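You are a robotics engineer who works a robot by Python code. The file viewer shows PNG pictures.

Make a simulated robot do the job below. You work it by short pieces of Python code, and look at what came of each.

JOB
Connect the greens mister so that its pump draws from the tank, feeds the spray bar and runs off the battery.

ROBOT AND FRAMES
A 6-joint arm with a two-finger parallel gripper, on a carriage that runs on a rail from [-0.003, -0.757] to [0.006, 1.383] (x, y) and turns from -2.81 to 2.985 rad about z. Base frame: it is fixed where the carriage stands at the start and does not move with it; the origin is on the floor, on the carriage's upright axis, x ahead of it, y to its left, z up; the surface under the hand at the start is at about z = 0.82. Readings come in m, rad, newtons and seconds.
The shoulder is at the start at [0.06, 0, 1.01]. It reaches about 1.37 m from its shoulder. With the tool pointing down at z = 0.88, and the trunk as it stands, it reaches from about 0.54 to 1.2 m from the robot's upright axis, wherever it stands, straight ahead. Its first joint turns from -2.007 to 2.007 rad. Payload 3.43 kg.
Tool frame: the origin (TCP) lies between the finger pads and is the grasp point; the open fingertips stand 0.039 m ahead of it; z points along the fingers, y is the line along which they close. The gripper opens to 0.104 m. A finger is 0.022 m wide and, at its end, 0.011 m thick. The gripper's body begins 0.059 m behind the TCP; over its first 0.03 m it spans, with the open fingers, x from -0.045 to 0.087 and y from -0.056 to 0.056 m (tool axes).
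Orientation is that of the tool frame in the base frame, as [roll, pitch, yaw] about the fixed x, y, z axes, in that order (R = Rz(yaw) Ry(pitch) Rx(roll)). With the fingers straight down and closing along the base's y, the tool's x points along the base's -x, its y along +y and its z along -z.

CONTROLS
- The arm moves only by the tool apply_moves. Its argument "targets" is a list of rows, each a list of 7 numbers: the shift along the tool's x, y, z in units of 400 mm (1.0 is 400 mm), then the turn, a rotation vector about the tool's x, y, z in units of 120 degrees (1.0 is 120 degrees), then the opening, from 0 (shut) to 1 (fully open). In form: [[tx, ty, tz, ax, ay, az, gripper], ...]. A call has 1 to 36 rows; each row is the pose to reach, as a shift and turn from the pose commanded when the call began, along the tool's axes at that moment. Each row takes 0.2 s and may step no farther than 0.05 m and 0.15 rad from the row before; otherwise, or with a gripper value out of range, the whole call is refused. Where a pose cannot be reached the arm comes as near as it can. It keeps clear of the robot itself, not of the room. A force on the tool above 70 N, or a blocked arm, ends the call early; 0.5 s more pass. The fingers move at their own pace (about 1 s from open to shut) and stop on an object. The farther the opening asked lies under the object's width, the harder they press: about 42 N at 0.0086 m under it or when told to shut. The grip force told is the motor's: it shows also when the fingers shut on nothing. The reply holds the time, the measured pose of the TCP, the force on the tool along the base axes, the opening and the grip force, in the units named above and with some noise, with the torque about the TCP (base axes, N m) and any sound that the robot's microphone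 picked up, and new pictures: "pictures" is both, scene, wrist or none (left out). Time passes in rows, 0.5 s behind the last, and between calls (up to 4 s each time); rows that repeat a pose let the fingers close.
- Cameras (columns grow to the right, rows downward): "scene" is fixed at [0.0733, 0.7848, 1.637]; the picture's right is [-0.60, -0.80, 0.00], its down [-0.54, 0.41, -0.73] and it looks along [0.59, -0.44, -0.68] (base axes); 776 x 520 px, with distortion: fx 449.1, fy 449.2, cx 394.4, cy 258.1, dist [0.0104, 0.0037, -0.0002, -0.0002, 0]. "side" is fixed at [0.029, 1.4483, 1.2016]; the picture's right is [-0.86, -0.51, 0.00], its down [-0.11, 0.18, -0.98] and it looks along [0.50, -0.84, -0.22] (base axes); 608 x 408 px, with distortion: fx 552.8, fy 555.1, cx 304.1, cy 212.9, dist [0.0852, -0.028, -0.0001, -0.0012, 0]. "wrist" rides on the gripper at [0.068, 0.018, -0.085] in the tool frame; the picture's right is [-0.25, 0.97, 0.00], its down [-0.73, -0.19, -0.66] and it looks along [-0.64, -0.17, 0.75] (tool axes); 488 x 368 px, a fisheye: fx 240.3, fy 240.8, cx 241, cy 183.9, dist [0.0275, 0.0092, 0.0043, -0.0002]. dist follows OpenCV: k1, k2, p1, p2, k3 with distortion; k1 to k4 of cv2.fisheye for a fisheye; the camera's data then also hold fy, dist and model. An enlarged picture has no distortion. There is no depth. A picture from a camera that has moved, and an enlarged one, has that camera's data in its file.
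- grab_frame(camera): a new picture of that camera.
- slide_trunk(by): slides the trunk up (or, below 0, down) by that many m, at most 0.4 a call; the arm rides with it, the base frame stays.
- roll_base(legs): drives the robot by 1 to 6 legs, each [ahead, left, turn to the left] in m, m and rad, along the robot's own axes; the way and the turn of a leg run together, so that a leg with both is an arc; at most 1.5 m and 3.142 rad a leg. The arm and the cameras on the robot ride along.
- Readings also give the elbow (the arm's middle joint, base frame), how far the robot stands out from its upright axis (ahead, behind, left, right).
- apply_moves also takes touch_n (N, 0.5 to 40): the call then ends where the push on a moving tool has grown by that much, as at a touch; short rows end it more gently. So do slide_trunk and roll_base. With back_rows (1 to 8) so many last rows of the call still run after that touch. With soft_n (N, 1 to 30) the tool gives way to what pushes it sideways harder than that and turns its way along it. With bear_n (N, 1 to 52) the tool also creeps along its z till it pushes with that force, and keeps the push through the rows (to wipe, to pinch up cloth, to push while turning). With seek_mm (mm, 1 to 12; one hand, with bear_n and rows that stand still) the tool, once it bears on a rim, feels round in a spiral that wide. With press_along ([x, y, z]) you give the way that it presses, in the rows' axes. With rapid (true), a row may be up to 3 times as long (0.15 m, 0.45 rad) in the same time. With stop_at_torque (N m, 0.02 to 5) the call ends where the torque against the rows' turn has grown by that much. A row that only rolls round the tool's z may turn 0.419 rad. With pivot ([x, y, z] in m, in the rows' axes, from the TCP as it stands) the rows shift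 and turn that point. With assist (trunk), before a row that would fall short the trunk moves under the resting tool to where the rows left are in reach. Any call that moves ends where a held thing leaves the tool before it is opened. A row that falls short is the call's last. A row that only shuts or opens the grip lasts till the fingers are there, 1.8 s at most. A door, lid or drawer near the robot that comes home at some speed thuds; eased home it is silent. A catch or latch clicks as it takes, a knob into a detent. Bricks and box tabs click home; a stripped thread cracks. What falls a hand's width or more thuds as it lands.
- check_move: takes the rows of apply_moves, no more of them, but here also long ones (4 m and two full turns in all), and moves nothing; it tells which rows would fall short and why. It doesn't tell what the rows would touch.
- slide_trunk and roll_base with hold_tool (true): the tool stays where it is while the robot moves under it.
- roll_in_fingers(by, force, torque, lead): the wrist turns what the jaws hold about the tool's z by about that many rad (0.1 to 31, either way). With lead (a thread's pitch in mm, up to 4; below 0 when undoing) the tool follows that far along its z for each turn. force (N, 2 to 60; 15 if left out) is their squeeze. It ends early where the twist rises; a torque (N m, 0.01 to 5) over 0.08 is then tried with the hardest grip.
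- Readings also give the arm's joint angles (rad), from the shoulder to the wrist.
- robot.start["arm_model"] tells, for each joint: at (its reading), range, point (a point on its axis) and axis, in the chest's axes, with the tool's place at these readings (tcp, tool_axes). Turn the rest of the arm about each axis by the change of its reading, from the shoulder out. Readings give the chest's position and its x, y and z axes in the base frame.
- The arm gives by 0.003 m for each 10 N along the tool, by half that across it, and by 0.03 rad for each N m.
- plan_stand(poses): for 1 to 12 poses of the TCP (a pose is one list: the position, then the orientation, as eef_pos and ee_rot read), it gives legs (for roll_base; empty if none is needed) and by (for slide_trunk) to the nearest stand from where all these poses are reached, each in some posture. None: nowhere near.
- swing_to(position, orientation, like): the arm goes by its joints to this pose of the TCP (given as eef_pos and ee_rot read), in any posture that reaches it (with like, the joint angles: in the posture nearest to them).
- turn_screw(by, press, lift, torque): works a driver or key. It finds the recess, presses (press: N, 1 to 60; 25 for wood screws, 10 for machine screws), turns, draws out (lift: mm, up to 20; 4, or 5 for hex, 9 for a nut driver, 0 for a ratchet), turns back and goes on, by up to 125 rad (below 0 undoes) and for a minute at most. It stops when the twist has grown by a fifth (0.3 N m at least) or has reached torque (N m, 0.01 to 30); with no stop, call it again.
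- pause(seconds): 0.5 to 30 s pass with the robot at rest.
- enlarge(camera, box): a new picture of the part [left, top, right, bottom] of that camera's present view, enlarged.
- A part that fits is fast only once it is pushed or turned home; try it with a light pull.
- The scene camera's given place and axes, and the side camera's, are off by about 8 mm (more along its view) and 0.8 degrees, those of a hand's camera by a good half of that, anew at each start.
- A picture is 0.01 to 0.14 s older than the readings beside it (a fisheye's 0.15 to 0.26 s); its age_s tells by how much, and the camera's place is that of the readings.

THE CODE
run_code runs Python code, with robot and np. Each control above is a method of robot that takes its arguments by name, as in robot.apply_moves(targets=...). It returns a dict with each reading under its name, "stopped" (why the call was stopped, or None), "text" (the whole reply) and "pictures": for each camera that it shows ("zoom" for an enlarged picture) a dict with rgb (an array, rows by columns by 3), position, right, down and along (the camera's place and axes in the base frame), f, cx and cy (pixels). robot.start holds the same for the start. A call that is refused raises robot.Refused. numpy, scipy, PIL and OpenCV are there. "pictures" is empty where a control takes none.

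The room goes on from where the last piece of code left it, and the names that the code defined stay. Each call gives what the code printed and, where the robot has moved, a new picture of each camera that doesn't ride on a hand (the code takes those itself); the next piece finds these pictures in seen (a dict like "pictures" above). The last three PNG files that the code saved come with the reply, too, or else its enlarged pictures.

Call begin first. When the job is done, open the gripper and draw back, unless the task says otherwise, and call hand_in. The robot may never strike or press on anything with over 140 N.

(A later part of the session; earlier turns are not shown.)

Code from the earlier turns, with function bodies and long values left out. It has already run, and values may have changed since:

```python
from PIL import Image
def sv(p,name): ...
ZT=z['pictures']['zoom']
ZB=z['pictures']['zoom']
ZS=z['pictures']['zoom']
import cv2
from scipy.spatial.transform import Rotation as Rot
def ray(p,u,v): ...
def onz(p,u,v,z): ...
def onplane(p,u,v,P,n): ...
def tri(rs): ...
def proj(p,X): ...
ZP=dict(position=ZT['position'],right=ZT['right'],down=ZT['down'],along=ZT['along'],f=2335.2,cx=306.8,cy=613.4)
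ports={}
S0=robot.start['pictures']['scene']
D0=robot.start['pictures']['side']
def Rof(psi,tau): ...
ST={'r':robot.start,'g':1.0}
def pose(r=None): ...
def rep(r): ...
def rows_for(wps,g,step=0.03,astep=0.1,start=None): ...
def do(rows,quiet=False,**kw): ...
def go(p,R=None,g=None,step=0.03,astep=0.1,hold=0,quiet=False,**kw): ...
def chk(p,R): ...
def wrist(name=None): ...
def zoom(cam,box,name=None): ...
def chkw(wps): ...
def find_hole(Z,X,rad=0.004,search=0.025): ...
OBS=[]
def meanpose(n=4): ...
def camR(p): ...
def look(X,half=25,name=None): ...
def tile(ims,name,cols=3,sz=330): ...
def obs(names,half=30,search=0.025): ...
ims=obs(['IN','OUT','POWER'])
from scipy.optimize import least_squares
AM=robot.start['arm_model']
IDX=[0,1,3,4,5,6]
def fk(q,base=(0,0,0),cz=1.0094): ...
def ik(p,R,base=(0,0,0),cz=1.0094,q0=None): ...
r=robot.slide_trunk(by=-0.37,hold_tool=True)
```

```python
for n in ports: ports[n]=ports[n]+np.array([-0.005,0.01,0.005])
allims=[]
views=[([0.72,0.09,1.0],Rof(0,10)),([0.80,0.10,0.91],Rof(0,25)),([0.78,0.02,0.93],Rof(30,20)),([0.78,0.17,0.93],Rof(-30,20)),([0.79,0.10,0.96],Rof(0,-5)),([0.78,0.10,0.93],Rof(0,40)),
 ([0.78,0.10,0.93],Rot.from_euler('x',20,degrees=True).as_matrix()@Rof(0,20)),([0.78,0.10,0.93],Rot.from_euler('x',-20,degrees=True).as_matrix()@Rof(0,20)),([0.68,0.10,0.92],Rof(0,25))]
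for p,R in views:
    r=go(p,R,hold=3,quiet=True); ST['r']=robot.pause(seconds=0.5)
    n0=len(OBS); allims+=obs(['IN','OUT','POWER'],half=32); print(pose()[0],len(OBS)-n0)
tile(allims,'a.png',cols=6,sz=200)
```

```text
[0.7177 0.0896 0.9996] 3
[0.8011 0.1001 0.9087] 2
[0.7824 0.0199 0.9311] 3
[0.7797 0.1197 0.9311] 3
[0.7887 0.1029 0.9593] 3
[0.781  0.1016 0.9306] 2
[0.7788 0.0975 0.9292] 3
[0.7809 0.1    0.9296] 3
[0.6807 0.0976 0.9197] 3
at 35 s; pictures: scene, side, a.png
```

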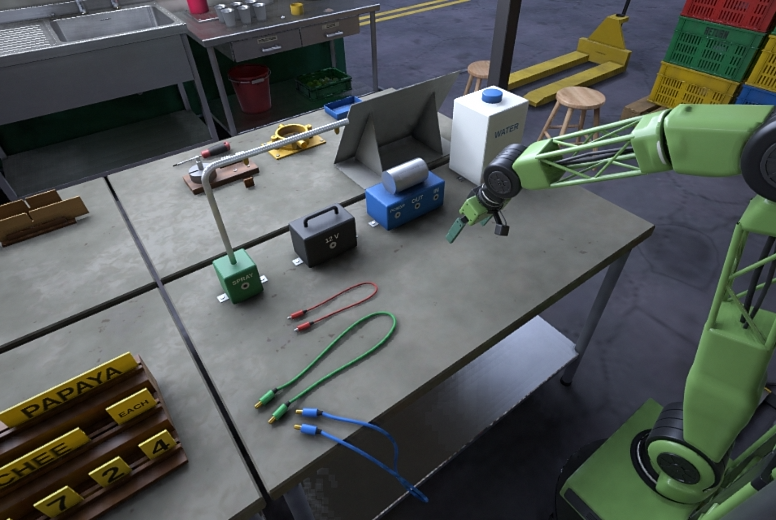

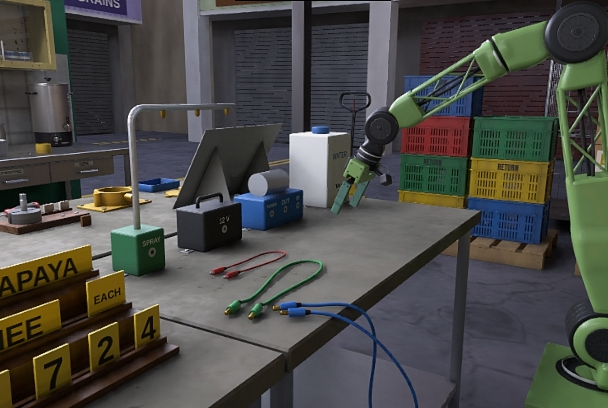

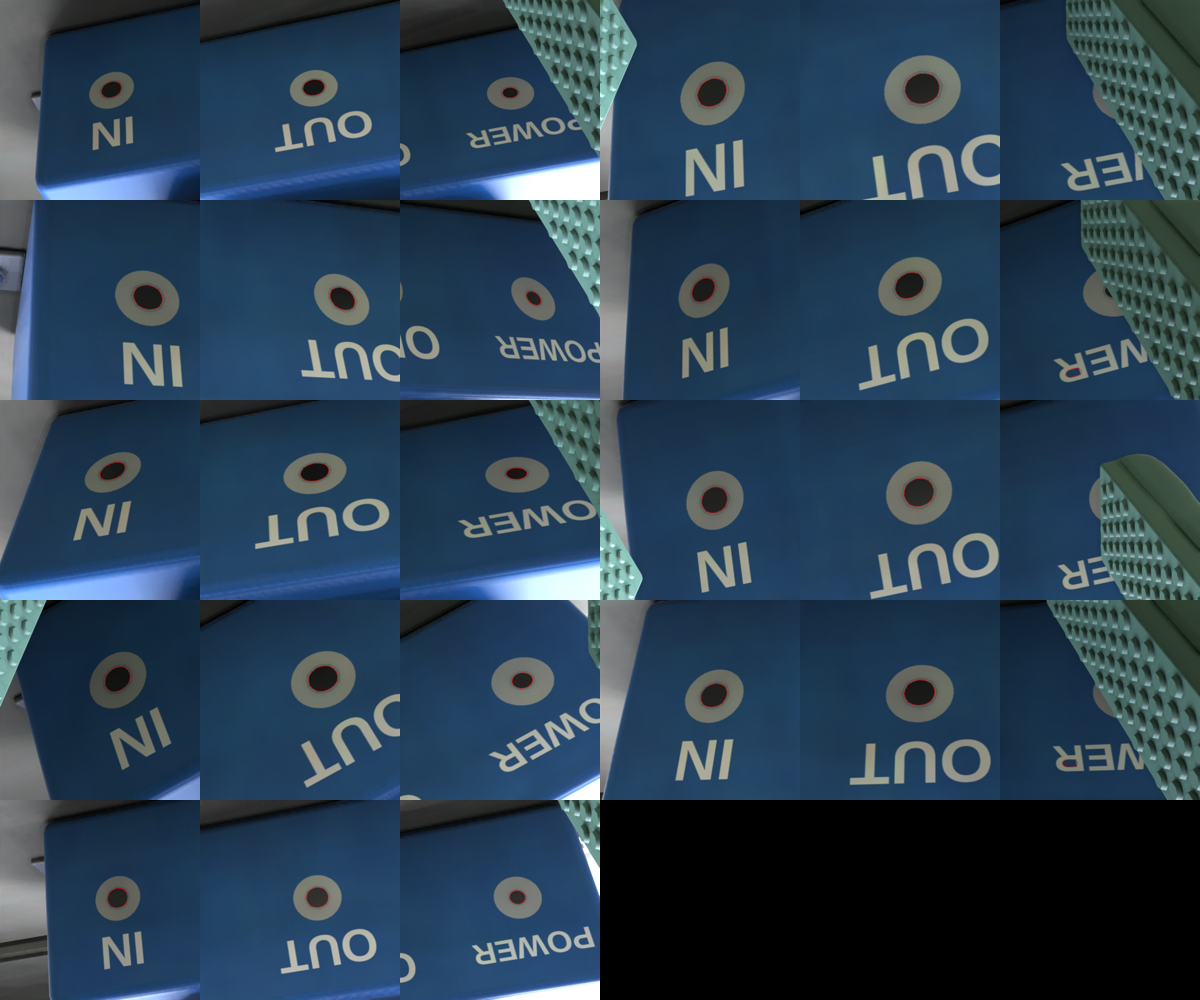

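```python
CAL={'x':np.zeros(6)}
def fix(Z,x=None):
    x=CAL['x'] if x is None else x
    C=camR(Z); C2=C@Rot.from_rotvec(x[3:]).as_matrix()
    Q=dict(Z); Q['position']=np.array(Z['position'])+C@x[:3]; Q['right'],Q['down'],Q['along']=C2.T
    return Q
def BA(O,names,free=True):
    def res(v):
        x=v[:6] if free else CAL['x']; P={n:v[6+3*i:9+3*i] for i,n in enumerate(names)}; out=[]
        for o in O:
            Q=fix(o['Z'],x); d=P[o['n']]-Q['position']
            out+=list((proj(Q,P[o['n']])-o['uv'])/Q['f']*(d@Q['along'])*1000)
        return np.r_[out,0.3*v[:3]/0.005,0.3*v[3:6]/0.008]
    v0=np.r_[CAL['x'],np.concatenate([ports[n] for n in names])]
    s=least_squares(res,v0,loss='soft_l1',f_scale=0.5,x_scale=0.001)
    return s
s=BA(OBS,['IN','OUT','POWER']); e=np.linalg.norm(s.fun[:-6].reshape(-1,2),axis=1); print(e.round(1))
OBS=[o for o,ee in zip(OBS,e) if ee<5]
s=BA(OBS,['IN','OUT','POWER']); print(s.fun[:-6].reshape(-1,2).round(2).T); print(s.x[:3]*1000,np.degrees(s.x[3:6])); print(s.x[6:].reshape(-1,3))
print(np.sqrt(np.diag(np.linalg.inv(s.jac.T@s.jac)))*0.3*1000)
```

```text
[ 0.5  0.5  0.7  1.2  1.3  0.5  0.   0.   0.5  0.5  0.9  0.1  0.2 27.7  0.5  0.6  0.2  0.4  0.6  0.2  0.3  0.9  0.6  0.7 27.   0.5  0.5  2.8]
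[[-0.17 -0.03 -0.05  0.53  0.61  0.68  0.18  0.17 -0.16 -0.27 -0.11  0.02 -0.14  0.32  0.55  0.49  0.4   0.41 -0.18 -0.32 -0.49 -0.31 -0.42 -0.45
  -0.29 -0.35]
 [-0.13 -0.1  -0.05 -0.68 -0.74 -0.7  -0.21 -0.18 -0.39 -0.26 -0.09  0.18  0.08  0.36  0.31  0.07  0.51  0.77 -0.18 -0.15  0.08 -0.04 -0.08  0.65
   0.57  0.98]]
[1.0799 1.9727 2.3623] [0.4392 0.2332 0.2453]
[[0.8793 0.0404 0.8654]
 [0.8798 0.1108 0.8657]
 [0.8793 0.1809 0.8668]]
[0.6384 0.8178 1.2277 2.1858 2.0404 3.7505 0.4871 0.5867 0.7383 0.5116 0.5339 0.7446 0.5481 0.6963 0.8757]
at 35 s; pictures: none, as the robot has not moved
```

```python
CAL['x']=s.x[:6].copy()
for i,n in enumerate(['IN','OUT','POWER']): ports[n]=s.x[6+3*i:9+3*i].copy()
ports['TANK']=np.array([0.88,-0.245,0.865]); ports['12V']=np.array([0.879,0.398,0.866]); ports['SPRAY']=np.array([0.879,0.645,0.866])
allims=[]
for p,R in [([0.72,-0.12,0.95],Rof(-20,20)),([0.78,-0.235,0.91],Rof(0,25)),([0.77,-0.24,0.98],Rof(0,0)),([0.76,-0.27,0.92],Rof(15,25))]:
    r=go(p,R,hold=3,quiet=True); ST['r']=robot.pause(seconds=0.5)
    n0=len(OBS); allims+=obs(['TANK','IN'],half=32); print(pose()[0],len(OBS)-n0)
tile(allims,'a.png',cols=4,sz=240)
names=['IN','OUT','POWER','TANK']
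s=BA(OBS,names); print(s.fun[:-6].reshape(-1,2).round(2).T); print(s.x[:3]*1000,np.degrees(s.x[3:6])); print(s.x[6:].reshape(-1,3))
```

```text
[ 0.7176 -0.118   0.9499] 2
[ 0.7314 -0.1448  0.9417] 2
[ 0.7314 -0.1448  0.9417] 2
[ 0.7314 -0.1448  0.9417] 2
[[ 0.07  0.05 -0.04  0.77  0.69  0.68  0.02  0.12  0.06 -0.23 -0.05 -0.02 -0.11 -0.02  0.35  0.43  0.56  0.52 -0.14 -0.3  -0.36 -0.41 -0.47 -0.33
  -0.43 -0.61  0.12  1.02 -0.05 -0.22 -0.04 -0.2  -0.02 -0.19]
 [-0.31 -0.2  -0.1  -0.83 -0.81 -0.72 -0.06 -0.12 -0.22 -0.21 -0.13  0.24  0.11  0.41  0.47  0.28  0.17  0.33 -0.16 -0.18 -0.04 -0.01 -0.07  0.92
   0.78  1.21  0.64  0.85 -0.16 -0.2  -0.13 -0.15 -0.12 -0.15]]
[1.1644 2.1497 4.6063] [ 0.2728  0.2281 -0.0481]
[[ 0.8794  0.0407  0.8668]
 [ 0.8801  0.1103  0.8665]
 [ 0.8795  0.1798  0.8672]
 [ 0.883  -0.2318  0.8641]]
at 40 s; pictures: scene, side, a.png
```

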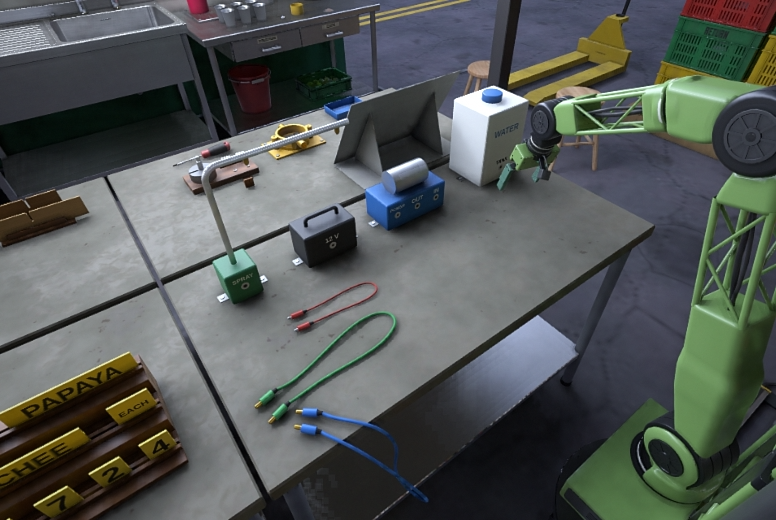

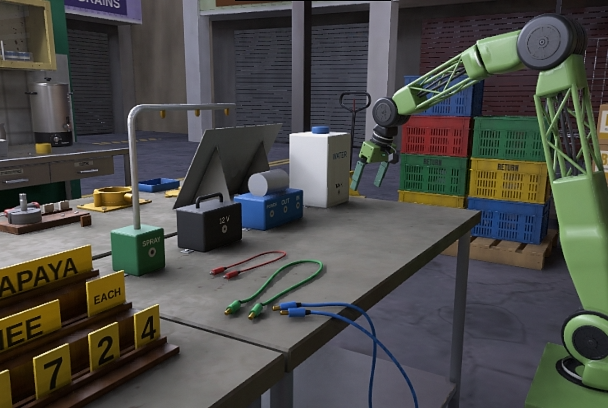

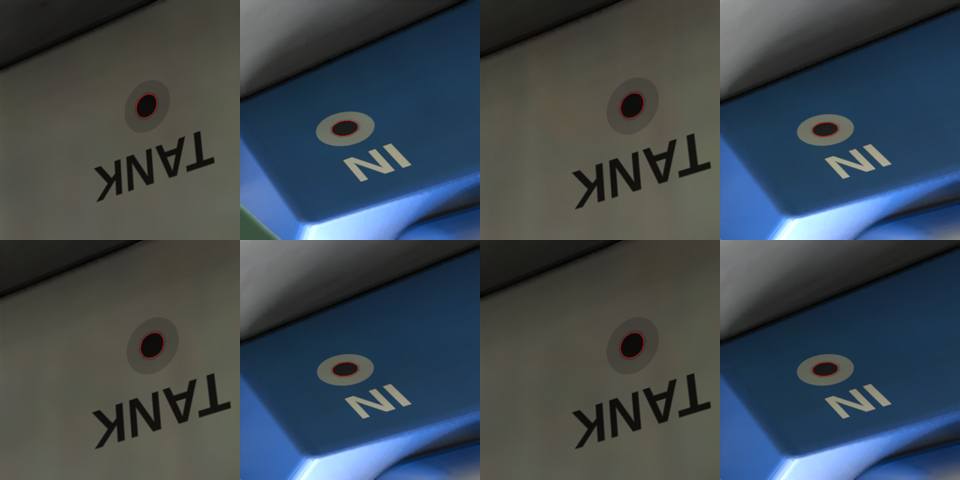

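```python
print(r['text'])
OBS=OBS[:-4]
def do(rows,quiet=False,**kw):
    r=robot.apply_moves(targets=rows,**kw); ST['r']=r; ST['g']=rows[-1][6]
    short=[l for l in r['text'].split('\n') if 'out of reach' in l or 'sound' in l.lower() or 'heard' in l.lower()]
    r['short']=any('out of reach' in l for l in short)
    if short: print(short)
    if not quiet or r['stopped'] or short: rep(r)
    return r
for rad,z in [(0.6,0.9),(0.8,0.9)]:
  for sgn in (1,-1):
    angs=[0]+[sgn*a for a in range(3,31,3)]
    wps=[([0.06+rad*np.cos(np.radians(a)),rad*np.sin(np.radians(a)),z],Rof(a,25)) for a in angs]
    print(rad,z,sgn,chkw(wps))
```

```text
clock: 39.8
eef_pos: [0.7314, -0.1448, 0.9417]
ee_rot: [3.135, 0.366, 2.86]
force: [1.0, 0.4, 0.0]
torque: [-0.02, 0.06, 0.02]
finger_gap: 0.1037
gripper_force: 0.1
joint angles: [0.206, 0.194, 0.0, 1.843, -0.031, 0.738, 0.094]
elbow: [0.2315, -0.0347, 1.3086]
out of reach, approached as far as the arm can: row 1 (row 1: the arm would meet the robot's body; short by 0.021 m and 0.087 rad)
joints allow a turn about the tool's z of: [2.793, -2.967]
trunk travel left (down, up): [-0.255, 0.735]
robot x, y, heading: [0.0014, 0.0013, -0.001]
stands out: [0.771, 0.249, 1.614, 0.987]
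chest position: [0.0004, 0.0011, 0.6401]
chest axes: [[1.0, 0.0, 0.0], [0.0, 1.0, 0.0], [0.0, 0.0, 1.0]]
0.6 0.9 1 would fall short: row 5, 6, 7, 8, 9, 10, 11 (row 5: the arm would meet the robot's body; short by 0.004 m and 0.0 rad; no clear posture reaches the last pose from here; with assist the robot looks for a place from which the rows are in reach)
0.6 0.9 -1 would fall short: row 5, 6, 7, 8, 9, 10, 11 (row 5: the arm would meet the robot's body; short by 0.004 m and 0.0 rad; no clear posture reaches the last pose from here; with assist the robot looks for a place from which the rows are in reach)
0.8 0.9 1 would fall short: row 5, 6, 7, 8, 9, 10, 11 (row 5: the arm would meet the robot's body; short by 0.005 m and 0.0 rad; no clear posture reaches the last pose from here; with assist the robot looks for a place from which the rows are in reach)
0.8 0.9 -1 would fall short: row 5, 6, 7, 8, 9, 10, 11 (row 5: the arm would meet the robot's body; short by 0.004 m and 0.0 rad; no clear posture reaches the last pose from here; with assist the robot looks for a place from which the rows are in reach)
at 40 s; pictures: scene, side
```

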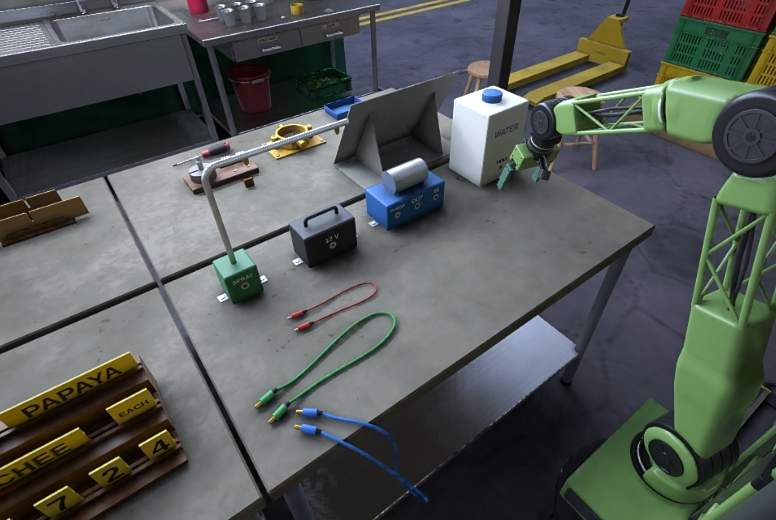

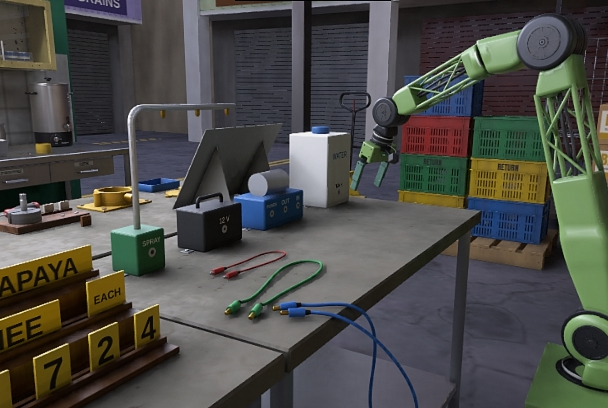

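```python
def base(): return np.array(ST['r']['robot x, y, heading'],float)
def roll_to(y,head=0.0,**kw):
    b=base(); dx,dy=0.0042*(y-b[1]),y-b[1]; c,s_=np.cos(b[2]),np.sin(b[2]); legs=[]
    if abs(dy)>0.003: legs.append([float(c*dx+s_*dy),float(-s_*dx+c*dy),0.0])
    if abs(head-b[2])>0.01: legs.append([0.0,0.0,float(head-b[2])])
    if not legs: return ST['r']
    r=robot.roll_base(legs=legs,**kw); ST['r']=r; rep(r); print('base',base()); return r
r=go([0.72,0.0,0.97],Rof(0,20),quiet=True)
r=roll_to(-0.22); print(r['text'])
allims=[]
for p,R in [([0.78,-0.235,0.91],Rof(0,25)),([0.77,-0.24,0.98],Rof(0,0)),([0.76,-0.30,0.92],Rof(15,25)),([0.76,-0.17,0.92],Rof(-15,25))]:
    r=go(p,R,hold=3,quiet=True); ST['r']=robot.pause(seconds=0.5)
    n0=len(OBS); allims+=obs(['TANK'],half=32); print(pose()[0],len(OBS)-n0)
tile(allims,'a.png',cols=4,sz=240)
names=['IN','OUT','POWER','TANK']
s=BA(OBS,names); print(s.fun[:-6].reshape(-1,2).round(2).T); print(s.x[:3]*1000,np.degrees(s.x[3:6])); print(s.x[6:].reshape(-1,3))
```

```text
t 43.7 stop None p [ 0.7158 -0.2145  0.967 ] rot [-179.6   20.2 -179.9] F [0.0, 0.4, 0.3] gap 0.1037 gf 0.1 q [-0.002, 0.143, 0.0, 1.85, -0.005, 0.796, 0.0]
base [-0.0013 -0.2168 -0.002 ]
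clock: 43.7
eef_pos: [0.7158, -0.2145, 0.967]
ee_rot: [-3.134, 0.353, -3.14]
force: [0.0, 0.4, 0.3]
torque: [-0.04, 0.01, 0.02]
finger_gap: 0.1037
gripper_force: 0.1
joint angles: [-0.002, 0.143, 0.0, 1.85, -0.005, 0.796, 0.0]
elbow: [0.2043, -0.2144, 1.3132]
trunk travel left (down, up): [-0.255, 0.735]
robot x, y, heading: [-0.0013, -0.2168, -0.002]
stands out: [0.741, 0.249, 1.829, 0.772]
chest position: [-0.0018, -0.2145, 0.6392]
chest axes: [[1.0, -0.0014, 0.0], [0.0014, 1.0, 0.0], [0.0, 0.0, 1.0]]
[ 0.7796 -0.2327  0.9108] 1
[ 0.7703 -0.2434  0.9807] 1
[ 0.7594 -0.2996  0.9194] 1
[ 0.7582 -0.171   0.9199] 1
[[ 0.06  0.09 -0.03  0.76  0.73  0.69  0.02  0.08 -0.04 -0.3  -0.07 -0.01 -0.12  0.03  0.39  0.42  0.48  0.43 -0.09 -0.26 -0.35 -0.45 -0.53 -0.26
  -0.32 -0.54 -0.15  0.43 -0.05 -0.86 -0.02 -1.45  0.67  0.32]
 [-0.37 -0.27 -0.15 -0.9  -0.89 -0.77 -0.04 -0.09 -0.25 -0.25 -0.12  0.22  0.11  0.37  0.43  0.24  0.28  0.44 -0.15 -0.17  0.04 -0.01 -0.06  0.79
   0.66  1.18  0.67  0.45 -0.21 -0.62 -0.26  0.49  0.17 -0.81]]
[1.3901 2.1314 4.1735] [0.2582 0.1835 0.0704]
[[ 0.8794  0.0407  0.8667]
 [ 0.8801  0.1104  0.8665]
 [ 0.8795  0.1799  0.8675]
 [ 0.8794 -0.2298  0.8661]]
at 53 s; pictures: scene, side, a.png
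```

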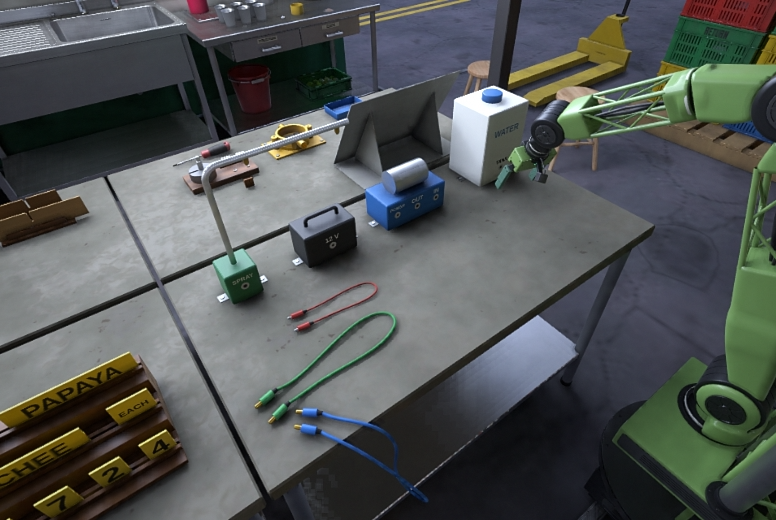

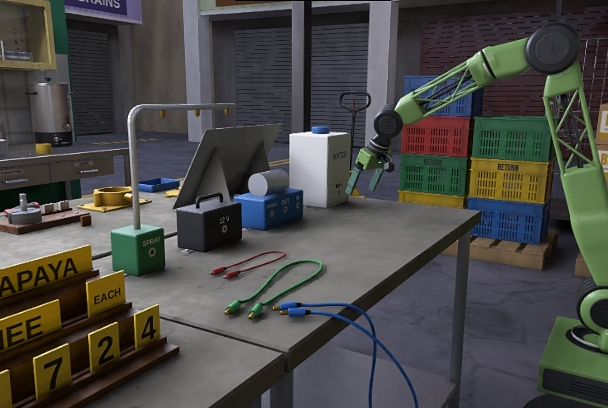

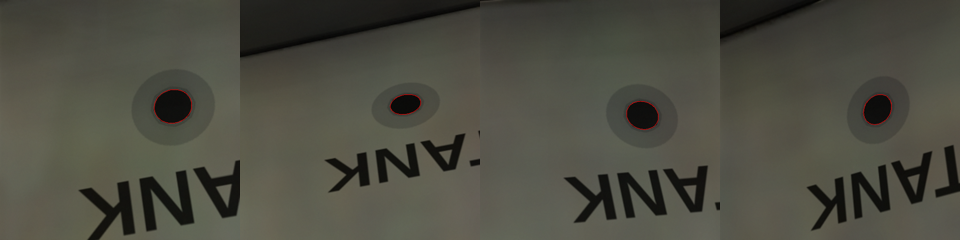

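```python
CAL['x']=s.x[:6].copy()
for i,n in enumerate(names): ports[n]=s.x[6+3*i:9+3*i].copy()
for g,tau in [(1.0,0),(0.15,0),(0.15,25)]:
    r=go([0.68,-0.2,0.90],Rof(0,tau),g=g,hold=4,quiet=True)
    r=go([0.68,-0.2,0.872],Rof(0,tau),quiet=True)
    r=go([0.68,-0.2,0.845],Rof(0,tau),step=0.0015,touch_n=2.5); 
    r=robot.pause(seconds=0.5); ST['r']=r; print(g,tau,r['eef_pos'],r['force'],np.degrees(r['ee_rot']))
    r=go([0.68,-0.2,0.90],Rof(0,tau),quiet=True)
W=wrist('a.png')
```

```text
t 58.4 stop stopped in row 10: the force on the tool changed by as much as was asked; the commanded pose now lies on the row's line, as far along as the tool got p [ 0.6788 -0.2022  0.8604] rot [-179.9   -0.1 -180. ] F [-0.1, -0.4, 0.0] gap 0.1037 gf 0.0 q [-0.024, 0.25, 0.0, 1.923, -0.003, 0.97, 0.024]
1.0 0 [0.6788, -0.2022, 0.8604] [-1.2, -0.1, 1.1] [-179.8515   -0.1146 -179.966 ]
t 66.1 stop None p [ 0.6791 -0.1991  0.8465] rot [179.9   0.3 180. ] F [0.6, 0.3, -0.1] gap 0.0156 gf 0.2 q [-0.028, 0.257, 0.0, 1.944, 0.005, 0.935, 0.023]
0.15 0 [0.6791, -0.1991, 0.8465] [0.0, 0.5, 0.3] [179.8515   0.3438 179.966 ]
t 74.6 stop stopped in row 19: the force on the tool changed by as much as was asked; the commanded pose now lies on the row's line, as far along as the tool got p [ 0.6793 -0.2027  0.8452] rot [-180.    25.1  180. ] F [0.0, -0.7, 0.6] gap 0.0156 gf 0.0 q [-0.026, 0.161, 0.0, 2.143, -0.028, 0.401, 0.049]
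0.15 25 [0.6793, -0.2027, 0.8452] [-0.2, 0.4, -0.4] [-179.966    25.0956  179.966 ]
at 76 s; pictures: scene, side, a.png
```

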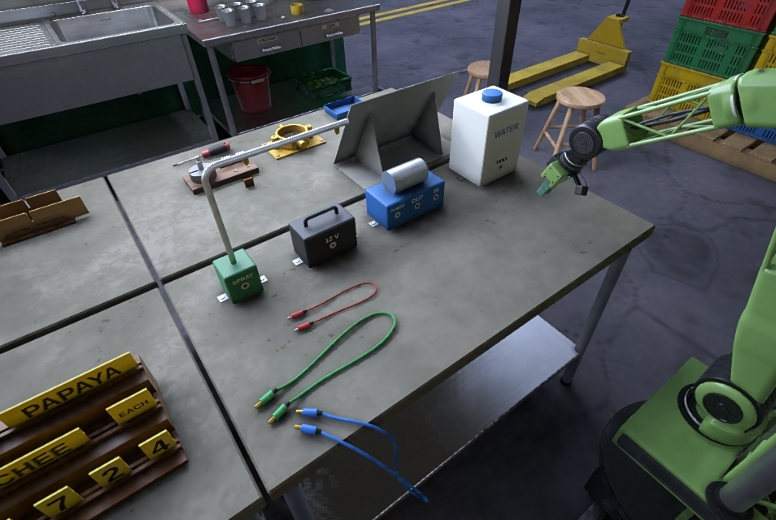

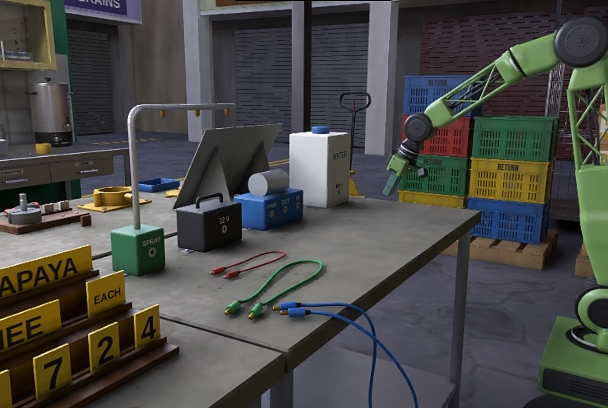

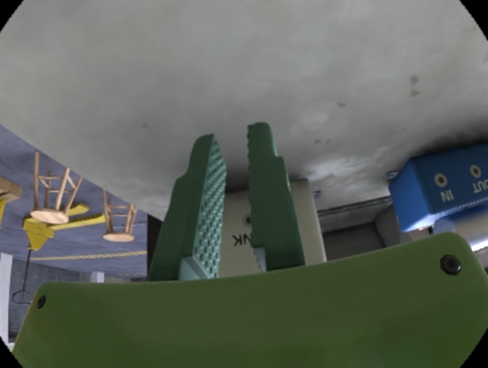

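```python
TT=[]
for g,tau,z0 in [(0.1,0,0.85),(0.3,0,0.853),(0.5,0,0.858),(0.3,25,0.855),(0.1,25,0.851)]:
    r=go([0.68,-0.2,0.875],Rof(0,tau),g=g,hold=4,quiet=True)
    r=go([0.68,-0.2,z0+0.003],Rof(0,tau),quiet=True,step=0.01)
    r=robot.apply_moves(targets=rows_for([([0.68,-0.2,0.835],Rof(0,tau))],g,0.001),touch_n=2.5); st=r['stopped']
    r=robot.pause(seconds=0.5); ST['r']=r; print(r['finger_gap'],tau,r['eef_pos'],r['force'],np.degrees(r['ee_rot']).round(1),st and st[:20])
    r=go([0.68,-0.2,0.875],Rof(0,tau),quiet=True)
r=go([0.70,-0.2,0.98],Rof(0,15),g=1.0,quiet=True)
```

```text
0.0109 0 [0.6788, -0.1997, 0.8417] [-0.7, 0.0, 0.5] [-179.9    0.2 -180. ] stopped in row 14: t
0.031 0 [0.6806, -0.1999, 0.8456] [0.3, -0.1, -0.4] [179.9  -0.2 180. ] stopped in row 12: t
0.0518 0 [0.6811, -0.2009, 0.85] [0.6, -0.7, 0.4] [179.9  -0.1 180. ] stopped in row 13: t
0.0305 25 [0.68, -0.2003, 0.8481] [0.4, -1.0, -0.7] [180.  25. 180.] stopped in row 12: t
0.0107 25 [0.6808, -0.2007, 0.8447] [-0.2, -0.6, 0.5] [ 180.   25. -180.] stopped in row 12: t
at 109 s; pictures: scene, side
```

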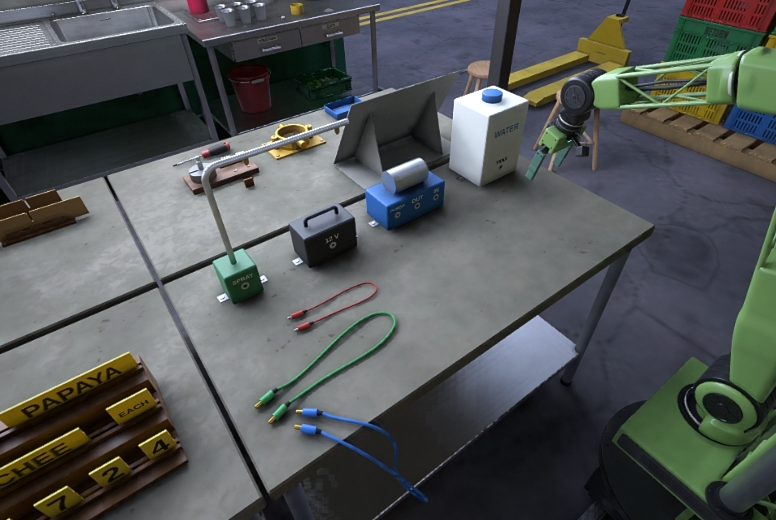

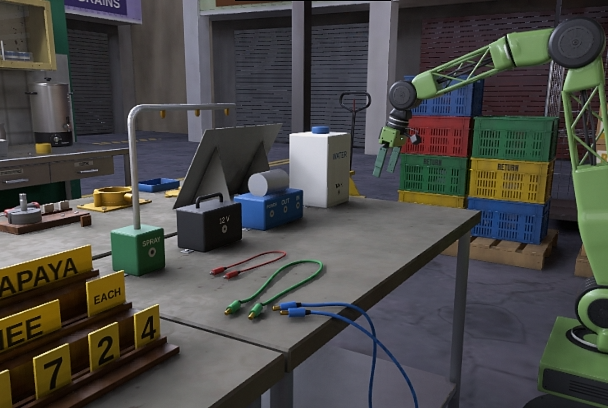

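```python
TZ=0.8213
def survey(n,views):
    ims=[]
    for dp,R in views:
        r=go(ports[n]+np.array(dp),R,hold=3,quiet=True); ST['r']=robot.pause(seconds=0.5)
        n0=len(OBS); ims+=obs([n],half=32); print(pose()[0],len(OBS)-n0)
    return ims
V=[([-0.11,0,0.05],Rof(0,25)),([-0.12,0,0.11],Rof(0,0)),([-0.12,-0.06,0.06],Rof(15,25)),([-0.12,0.06,0.06],Rof(-15,25))]
r=roll_to(0.40); allims=survey('12V',V)
r=go([0.70,0.4,0.98],Rof(0,15),quiet=True)
r=roll_to(0.62); allims+=survey('SPRAY',V)
tile(allims,'a.png',cols=4,sz=240)
names=['IN','OUT','POWER','TANK','12V','SPRAY']
s=BA(OBS,names); print(s.fun[:-6].reshape(-1,2).round(2).T); print(s.x[:3]*1000,np.degrees(s.x[3:6])); print(s.x[6:].reshape(-1,3))
r=go([0.70,0.62,0.98],Rof(0,15),quiet=True)
```

```text
t 112.9 stop None p [0.7006 0.3994 0.9823] rot [-179.9   14.8  178.9] F [0.0, 0.0, 0.7] gap 0.1038 gf 0.1 q [-0.028, 0.136, 0.0, 1.815, -0.01, 0.932, 0.033]
base [ 0.0025  0.3948 -0.022 ]
[0.7687 0.396  0.914 ] 1
[0.7594 0.398  0.9767] 1
[0.7594 0.3397 0.926 ] 1
[0.7578 0.4601 0.9278] 1
t 126.1 stop None p [0.7017 0.6409 0.9806] rot [-179.9   14.8 -179.3] F [-0.2, 0.0, 0.0] gap 0.1038 gf 0.2 q [-0.03, 0.134, 0.0, 1.819, -0.007, 0.927, 0.019]
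base [0.0032 0.6208 0.    ]
[0.767  0.641  0.9168] 1
[0.7576 0.6474 0.975 ] 1
[0.7637 0.5826 0.9265] 1
[0.7555 0.7071 0.9278] 1
[[  0.12   0.17   0.01   0.82   0.81   0.73  -0.03  -0.01  -0.12  -0.37  -0.09   0.01  -0.12  -0.04   0.36   0.35   0.5    0.37   0.03  -0.15  -0.29
   -0.54  -0.64  -0.17  -0.23  -0.51  -0.08   0.37  -0.01  -0.89  -0.09  -1.48   0.72   0.29   0.75  -0.18   0.02  -0.58   2.81  -0.24   0.23 -17.85]
 [ -0.4   -0.28  -0.15  -0.93  -0.9   -0.77  -0.03  -0.09  -0.34  -0.33  -0.19   0.25   0.13   0.26   0.38   0.19   0.39   0.51  -0.11  -0.12   0.13
   -0.05  -0.1    0.78   0.62   1.19   0.73   0.42  -0.16  -0.68  -0.24   0.33   0.14  -0.75  -0.34   0.34   0.64  -0.47  14.39   2.13  -6.1   -0.66]]
[1.5337 2.5429 3.8686] [0.2665 0.0925 0.0841]
[[ 0.8794  0.0403  0.867 ]
 [ 0.8803  0.1101  0.8668]
 [ 0.8797  0.1796  0.8678]
 [ 0.8792 -0.2301  0.8666]
 [ 0.8798  0.3902  0.868 ]
 [ 0.8565  0.6341  0.896 ]]
at 137 s; pictures: scene, side, a.png
```

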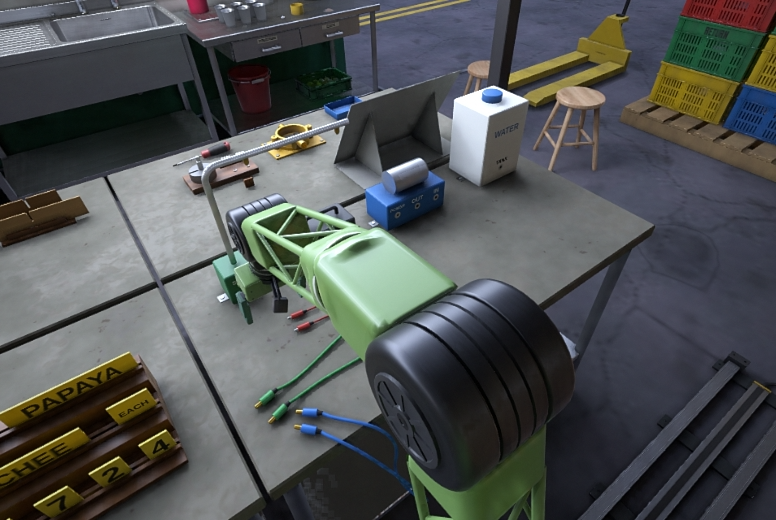

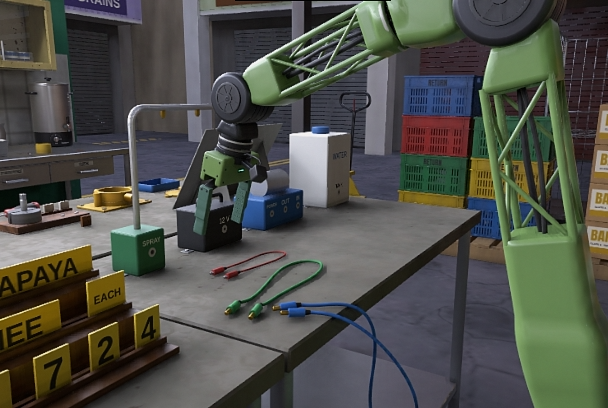

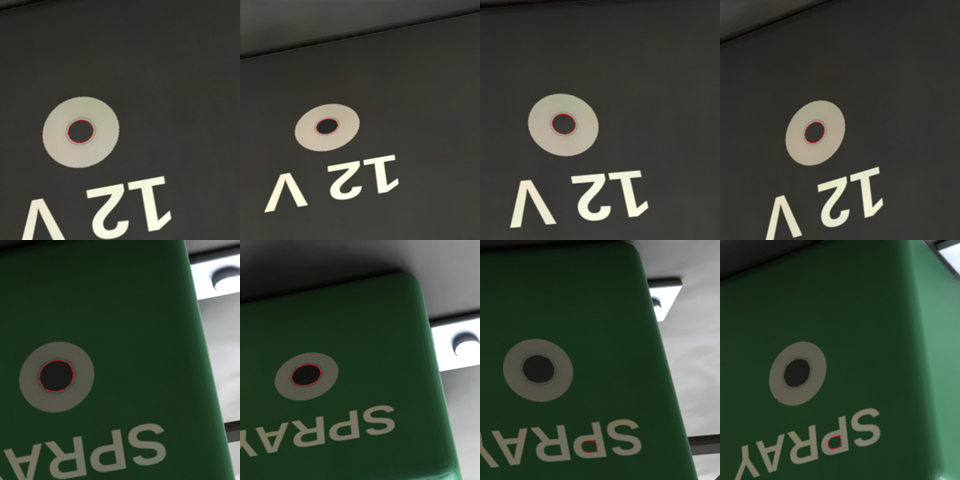

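```python
OBS=OBS[:-2]
s=BA(OBS,names); print(s.x[:3]*1000,np.degrees(s.x[3:6])); print(s.x[6:].reshape(-1,3))
CAL['x']=s.x[:6].copy()
for i,n in enumerate(names): ports[n]=s.x[6+3*i:9+3*i].copy()
for o in OBS:
    Q=fix(o['Z']); o['dia']=max(o['e'][1])/Q['f']*((ports[o['n']]-Q['position'])@Q['along'])
for n in names: print(n,np.round([o['dia']*1000 for o in OBS if o['n']==n],1))
r=go([0.62,0.60,1.0],Rof(0,-30),hold=3)
W=wrist('a.png'); WA=fix(W)
```

```text
[1.3913 2.218  4.0219] [0.2435 0.1372 0.0903]
[[ 0.8794  0.0404  0.8668]
 [ 0.8802  0.1102  0.8666]
 [ 0.8796  0.1797  0.8676]
 [ 0.8793 -0.23    0.8663]
 [ 0.8798  0.3902  0.8678]
 [ 0.8806  0.6299  0.8681]]
IN [ 8.9  9.   9.   9.1  9.   9.   8.9  9.3  9.   9.  13.  13.5]
OUT [9.1 9.1 9.1 9.  9.2 9.  9.2 9.1 9.2 9.1]
POWER [7.  7.  6.7 7.1 6.8 7. ]
TANK [9.  8.9 9.1 9.1 9.1 9. ]
12V [6.5 6.4 6.5 6.4]
SPRAY [8.9 9. ]
t 139.2 stop None p [0.6215 0.6034 1.001 ] rot [ 179.9  -30.4 -179.9] F [-0.8, 0.2, 0.8] gap 0.1038 gf 0.1 q [0.033, 0.253, 0.0, 1.658, -0.014, 1.759, -0.03]
at 139 s; pictures: scene, side, a.png
```

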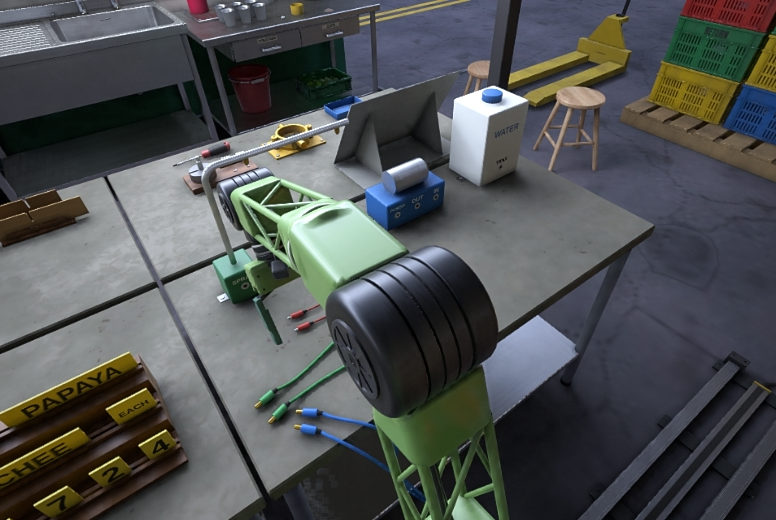

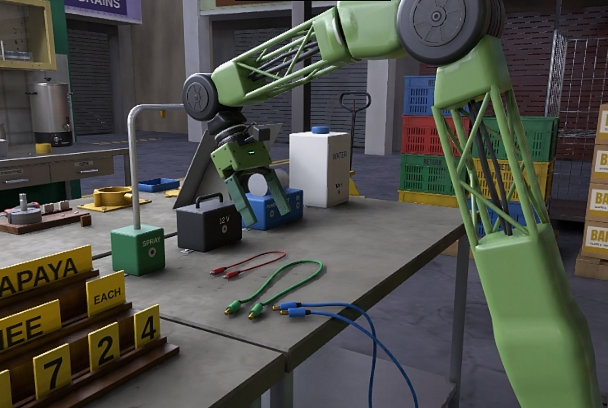

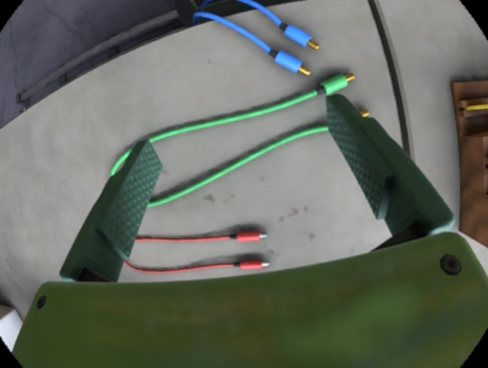

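```python
def projN(p,X):
    d=X-p['position']; c=np.stack([d@p['right'],d@p['down'],d@p['along']],-1)
    f=p['f']; fy=p.get('fy',f); x=c[...,0]/c[...,2]; y=c[...,1]/c[...,2]
    if 'dist' in p:
        k=p['dist']; r=np.hypot(x,y)+1e-12
        if p.get('model')=='fisheye':
            t=np.arctan(r); td=t*(1+k[0]*t**2+k[1]*t**4+k[2]*t**6+k[3]*t**8); x=x*td/r; y=y*td/r
        else:
            s_=1+k[0]*r**2+k[1]*r**4; x=x*s_; y=y*s_
    u=p['cx']+f*x; v=p['cy']+fy*y
    u[c[...,2]<=0]=-1
    return u.astype(np.float32),v.astype(np.float32)
def ortho(p,x0,x1,y0,y1,z,res=0.0005,grid=0.01,name=None,lab=None):
    # picture up = +x, picture left = +y
    xs=np.arange(x1,x0,-res); ys=np.arange(y1,y0,-res)
    X=np.stack([np.repeat(xs[:,None],len(ys),1),np.repeat(ys[None],len(xs),0),np.full((len(xs),len(ys)),z)],-1)
    u,v=projN(p,X); im=cv2.remap(np.asarray(p['rgb']).astype(np.uint8),u,v,cv2.INTER_CUBIC)
    raw=im.copy(); ov=im.copy()
    for gx in np.arange(np.ceil(x0/grid)*grid,x1,grid):
        r_=int(round((x1-gx)/res)); cv2.line(ov,(0,r_),(im.shape[1],r_),(255,255,0),1); cv2.putText(im,'%.2f'%gx,(2,r_-2),0,0.38,(255,255,255),1); cv2.putText(ov,'%.2f'%gx,(2,r_-2),0,0.38,(255,255,255),1)
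    for gy in np.arange(np.ceil(y0/grid)*grid,y1,grid):
        c_=int(round((y1-gy)/res)); cv2.line(ov,(c_,0),(c_,im.shape[0]),(255,255,0),1); cv2.putText(im,'%.2f'%gy,(c_+2,12),0,0.38,(255,255,255),1); cv2.putText(ov,'%.2f'%gy,(c_+2,12),0,0.38,(255,255,255),1)
    im=cv2.addWeighted(im,0.75,ov,0.25,0)
    if name: Image.fromarray(im).save(name)
    return raw
# calibrate the fixed cameras' pose on the measured ports
def calfixed(obsl):
    def res(x): return np.r_[np.concatenate([(proj(fix(Z,x),X)-np.array(uv))/Z['f']*1000 for Z,uv,X in obsl]),x[:3]/0.008*0.5,x[3:]/0.014*0.5]
    s=least_squares(res,np.zeros(6),x_scale=0.001); print(s.fun.round(1),s.x); return s.x
XS=calfixed([(ZT,(412,376),ports['TANK']),(ZP,(522,296),ports['IN']),(ZP,(425,341),ports['OUT']),(ZP,(323,388),ports['POWER']),(ZB,(572.5,216),ports['12V']),(ZB,(194,392),ports['SPRAY'])])
XD=calfixed([(ZS,uv,ports[n]) for n,uv in [('TANK',(558,174)),('IN',(461,205)),('OUT',(431,214)),('POWER',(399.5,224.5)),('12V',(288,260.5)),('SPRAY',(120,314))]])
ortho(fix(S0,XS),0.3,1.0,-0.45,0.85,TZ+0.004,res=0.0012,grid=0.1,name='a.png')
r=go([0.53,0.67,0.97],Rof(0,-30),hold=3)
Z=fix(zoom('wrist',[150,40,350,240])); ZA=Z
ortho(Z,0.46,0.66,0.60,0.78,TZ+0.008,res=0.00025,grid=0.02,name='b.png')
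z=zoom('side',[260,270,460,408],'c.png')
```

```text
[-0.1 -0.1 -0.1  0.2 -0.3  0.1  0.5 -0.2  0.1  0.1 -0.1 -0.1  0.1 -0.2  0.4 -0.1 -0.3  0.3] [ 0.0024 -0.0036  0.0072 -0.0021 -0.0094  0.0079]
[-0.2 -0.1 -0.1  0.  -0.   0.5  0.3 -0.3  0.2 -0.2 -0.1  0.1  0.5 -0.1  0.2  0.1  0.1 -0.1] [ 0.0077 -0.0015  0.0033  0.0014  0.0033 -0.0039]
t 140.7 stop None p [0.5313 0.6696 0.9689] rot [-179.9  -29.9  179.6] F [-0.1, -0.4, 0.0] gap 0.1038 gf 0.0 q [-0.08, 0.141, 0.0, 1.887, 0.042, 1.632, 0.079]
at 141 s; pictures: scene, side, a.png, b.png, c.png
```

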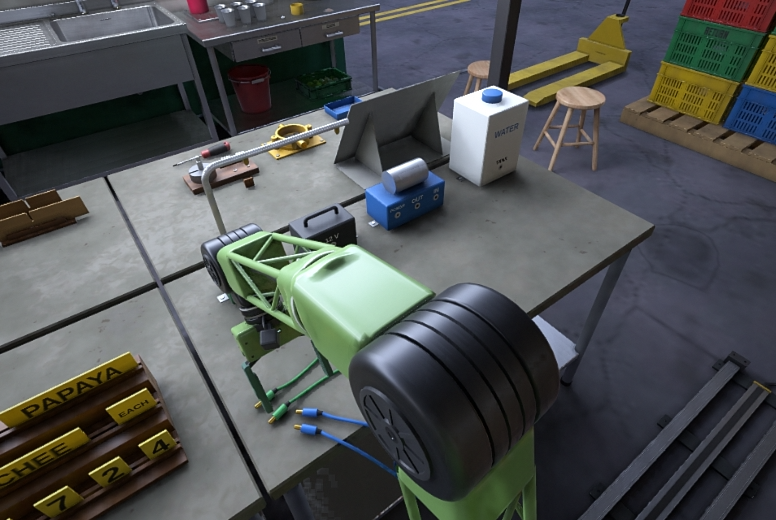

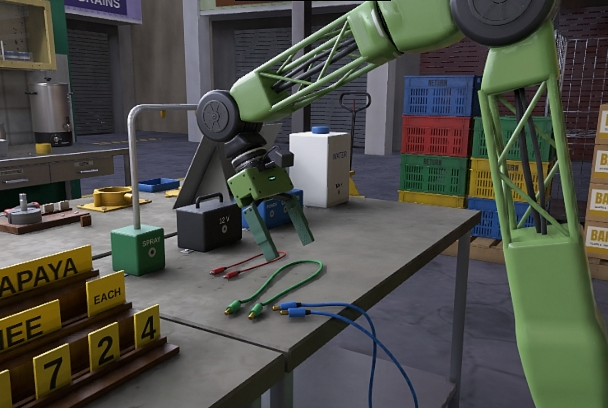

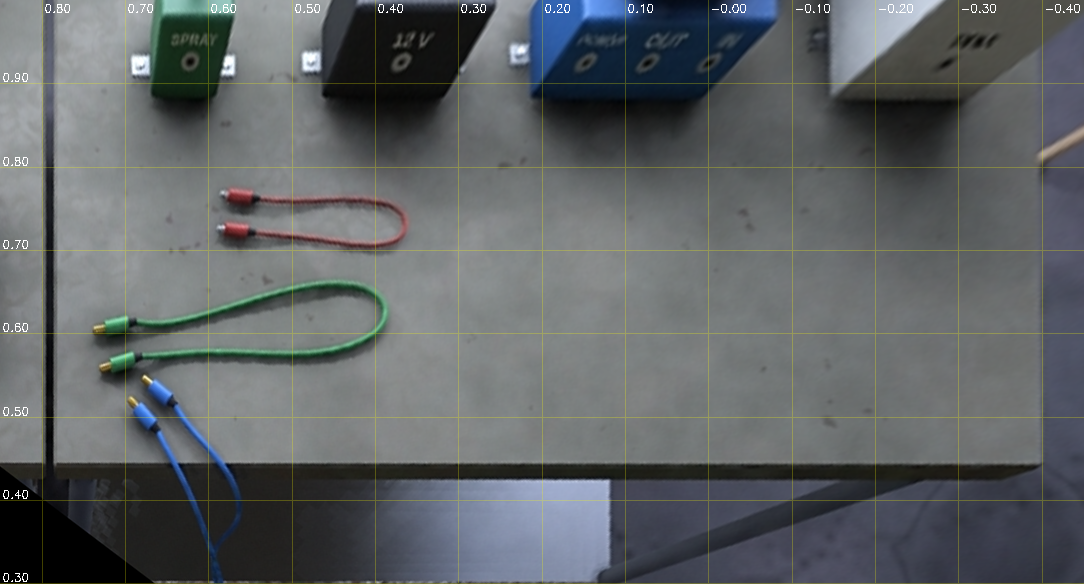

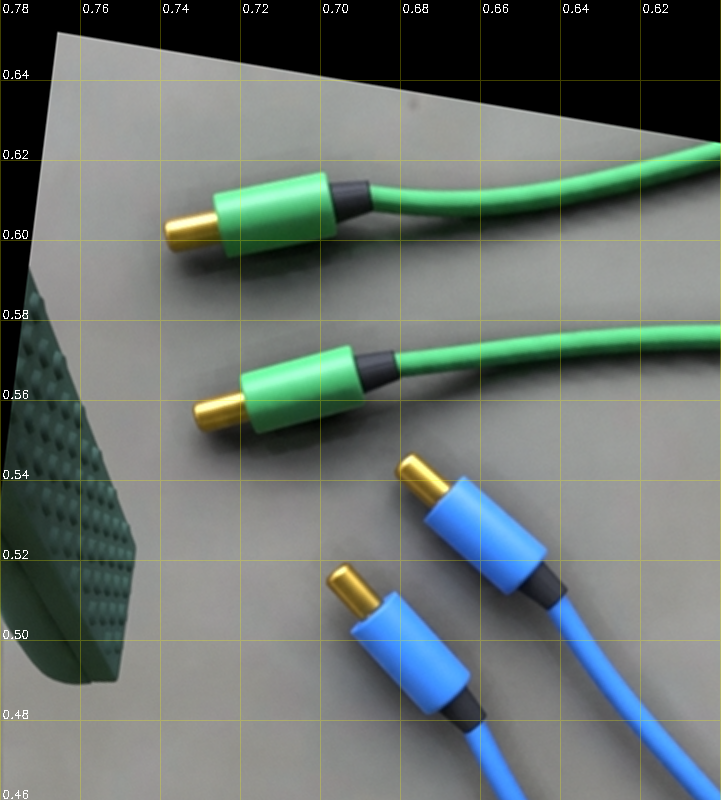

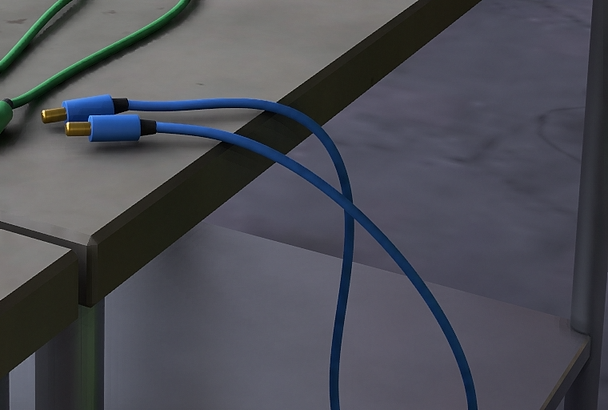

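```python
SC=fix(S0,XS); SD=fix(D0,XD)
ZH=zoom('side',[260,270,460,408]); ZH=fix(ZH,XD)
near_side=[(157,127),(200,132),(260,152),(310,180),(350,207),(400,262),(440,325),(465,375),(474,409)]
near_scene=np.array([(322,434),(335,440),(350,447),(375,460),(398,474),(415,489),(427,501)],float)
from scipy.interpolate import interp1d
def match(side_pts,scene_pts):
    t=np.linspace(0,len(scene_pts)-1,600); c=interp1d(np.arange(len(scene_pts)),scene_pts,axis=0)(t); out=[]
    for uv in side_pts:
        rs=[tri([ray(ZH,*uv),ray(SC,*q)]) for q in c]; k=np.argmin([e.sum() for _,e in rs]); out.append(rs[k][0]); print(rs[k][0],rs[k][1].sum().round(4),c[k].round())
    return np.array(out)
P=match(near_side,near_scene); print(np.linalg.norm(np.diff(P,axis=0),axis=1).sum())
far_side=[(130,104),(180,105),(250,103),(300,118),(335,160),(349,215),(345,290),(334,360),(336,409)]
far_scene=np.array([(324,414),(340,419),(365,424),(385,432),(395,445),(397,460),(397,473),(405,486),(418,498),(427,502)],float)
P2=match(far_side,far_scene); print(np.linalg.norm(np.diff(P2,axis=0),axis=1).sum())
g=np.array([(135,322),(175,320),(240,303),(300,287),(345,284),(375,292),(386,312),(378,335),(345,349),(300,354),(220,352),(142,356)])*0.0012
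print('green',np.linalg.norm(np.diff(g,axis=0),axis=1).sum())
g=np.array([(258,199),(350,199),(390,203),(406,222),(398,240),(375,245),(320,239),(254,232)])*0.0012
print('red',np.linalg.norm(np.diff(g,axis=0),axis=1).sum())
```

```text
[0.4733 0.6614 0.8303] 0.0001 [323. 434.]
[0.4521 0.6486 0.8273] 0.0001 [335. 440.]
[0.4236 0.6277 0.8137] 0.0002 [353. 449.]
[0.4001 0.6087 0.7945] 0.0002 [369. 457.]
[0.3809 0.5931 0.7759] 0.0002 [382. 465.]
[0.3574 0.5702 0.7371] 0.0001 [400. 476.]
[0.337  0.5524 0.6933] 0.0002 [413. 487.]
[0.3239 0.54   0.6576] 0.0001 [422. 496.]
[0.3196 0.5319 0.6315] 0.0 [426. 500.]
0.29945989562444725
[0.5054 0.6381 0.8298] 0.0001 [325. 414.]
[0.4813 0.6202 0.8281] 0.0 [339. 419.]
[0.4491 0.591  0.8261] 0.0 [362. 423.]
[0.4257 0.5696 0.814 ] 0.0 [378. 429.]
[0.4083 0.5547 0.7851] 0.0002 [390. 439.]
[0.4004 0.5483 0.748 ] 0.0 [395. 449.]
[0.4033 0.5437 0.6943] 0.0 [397. 458.]
[0.4122 0.5368 0.6396] 0.0 [397. 463.]
[0.4083 0.54   0.6076] 0.0001 [397. 472.]
0.3251003363173781
green 0.6382914542136431
red 0.38636446341045183
at 141 s; pictures: 269_zoom.png
```

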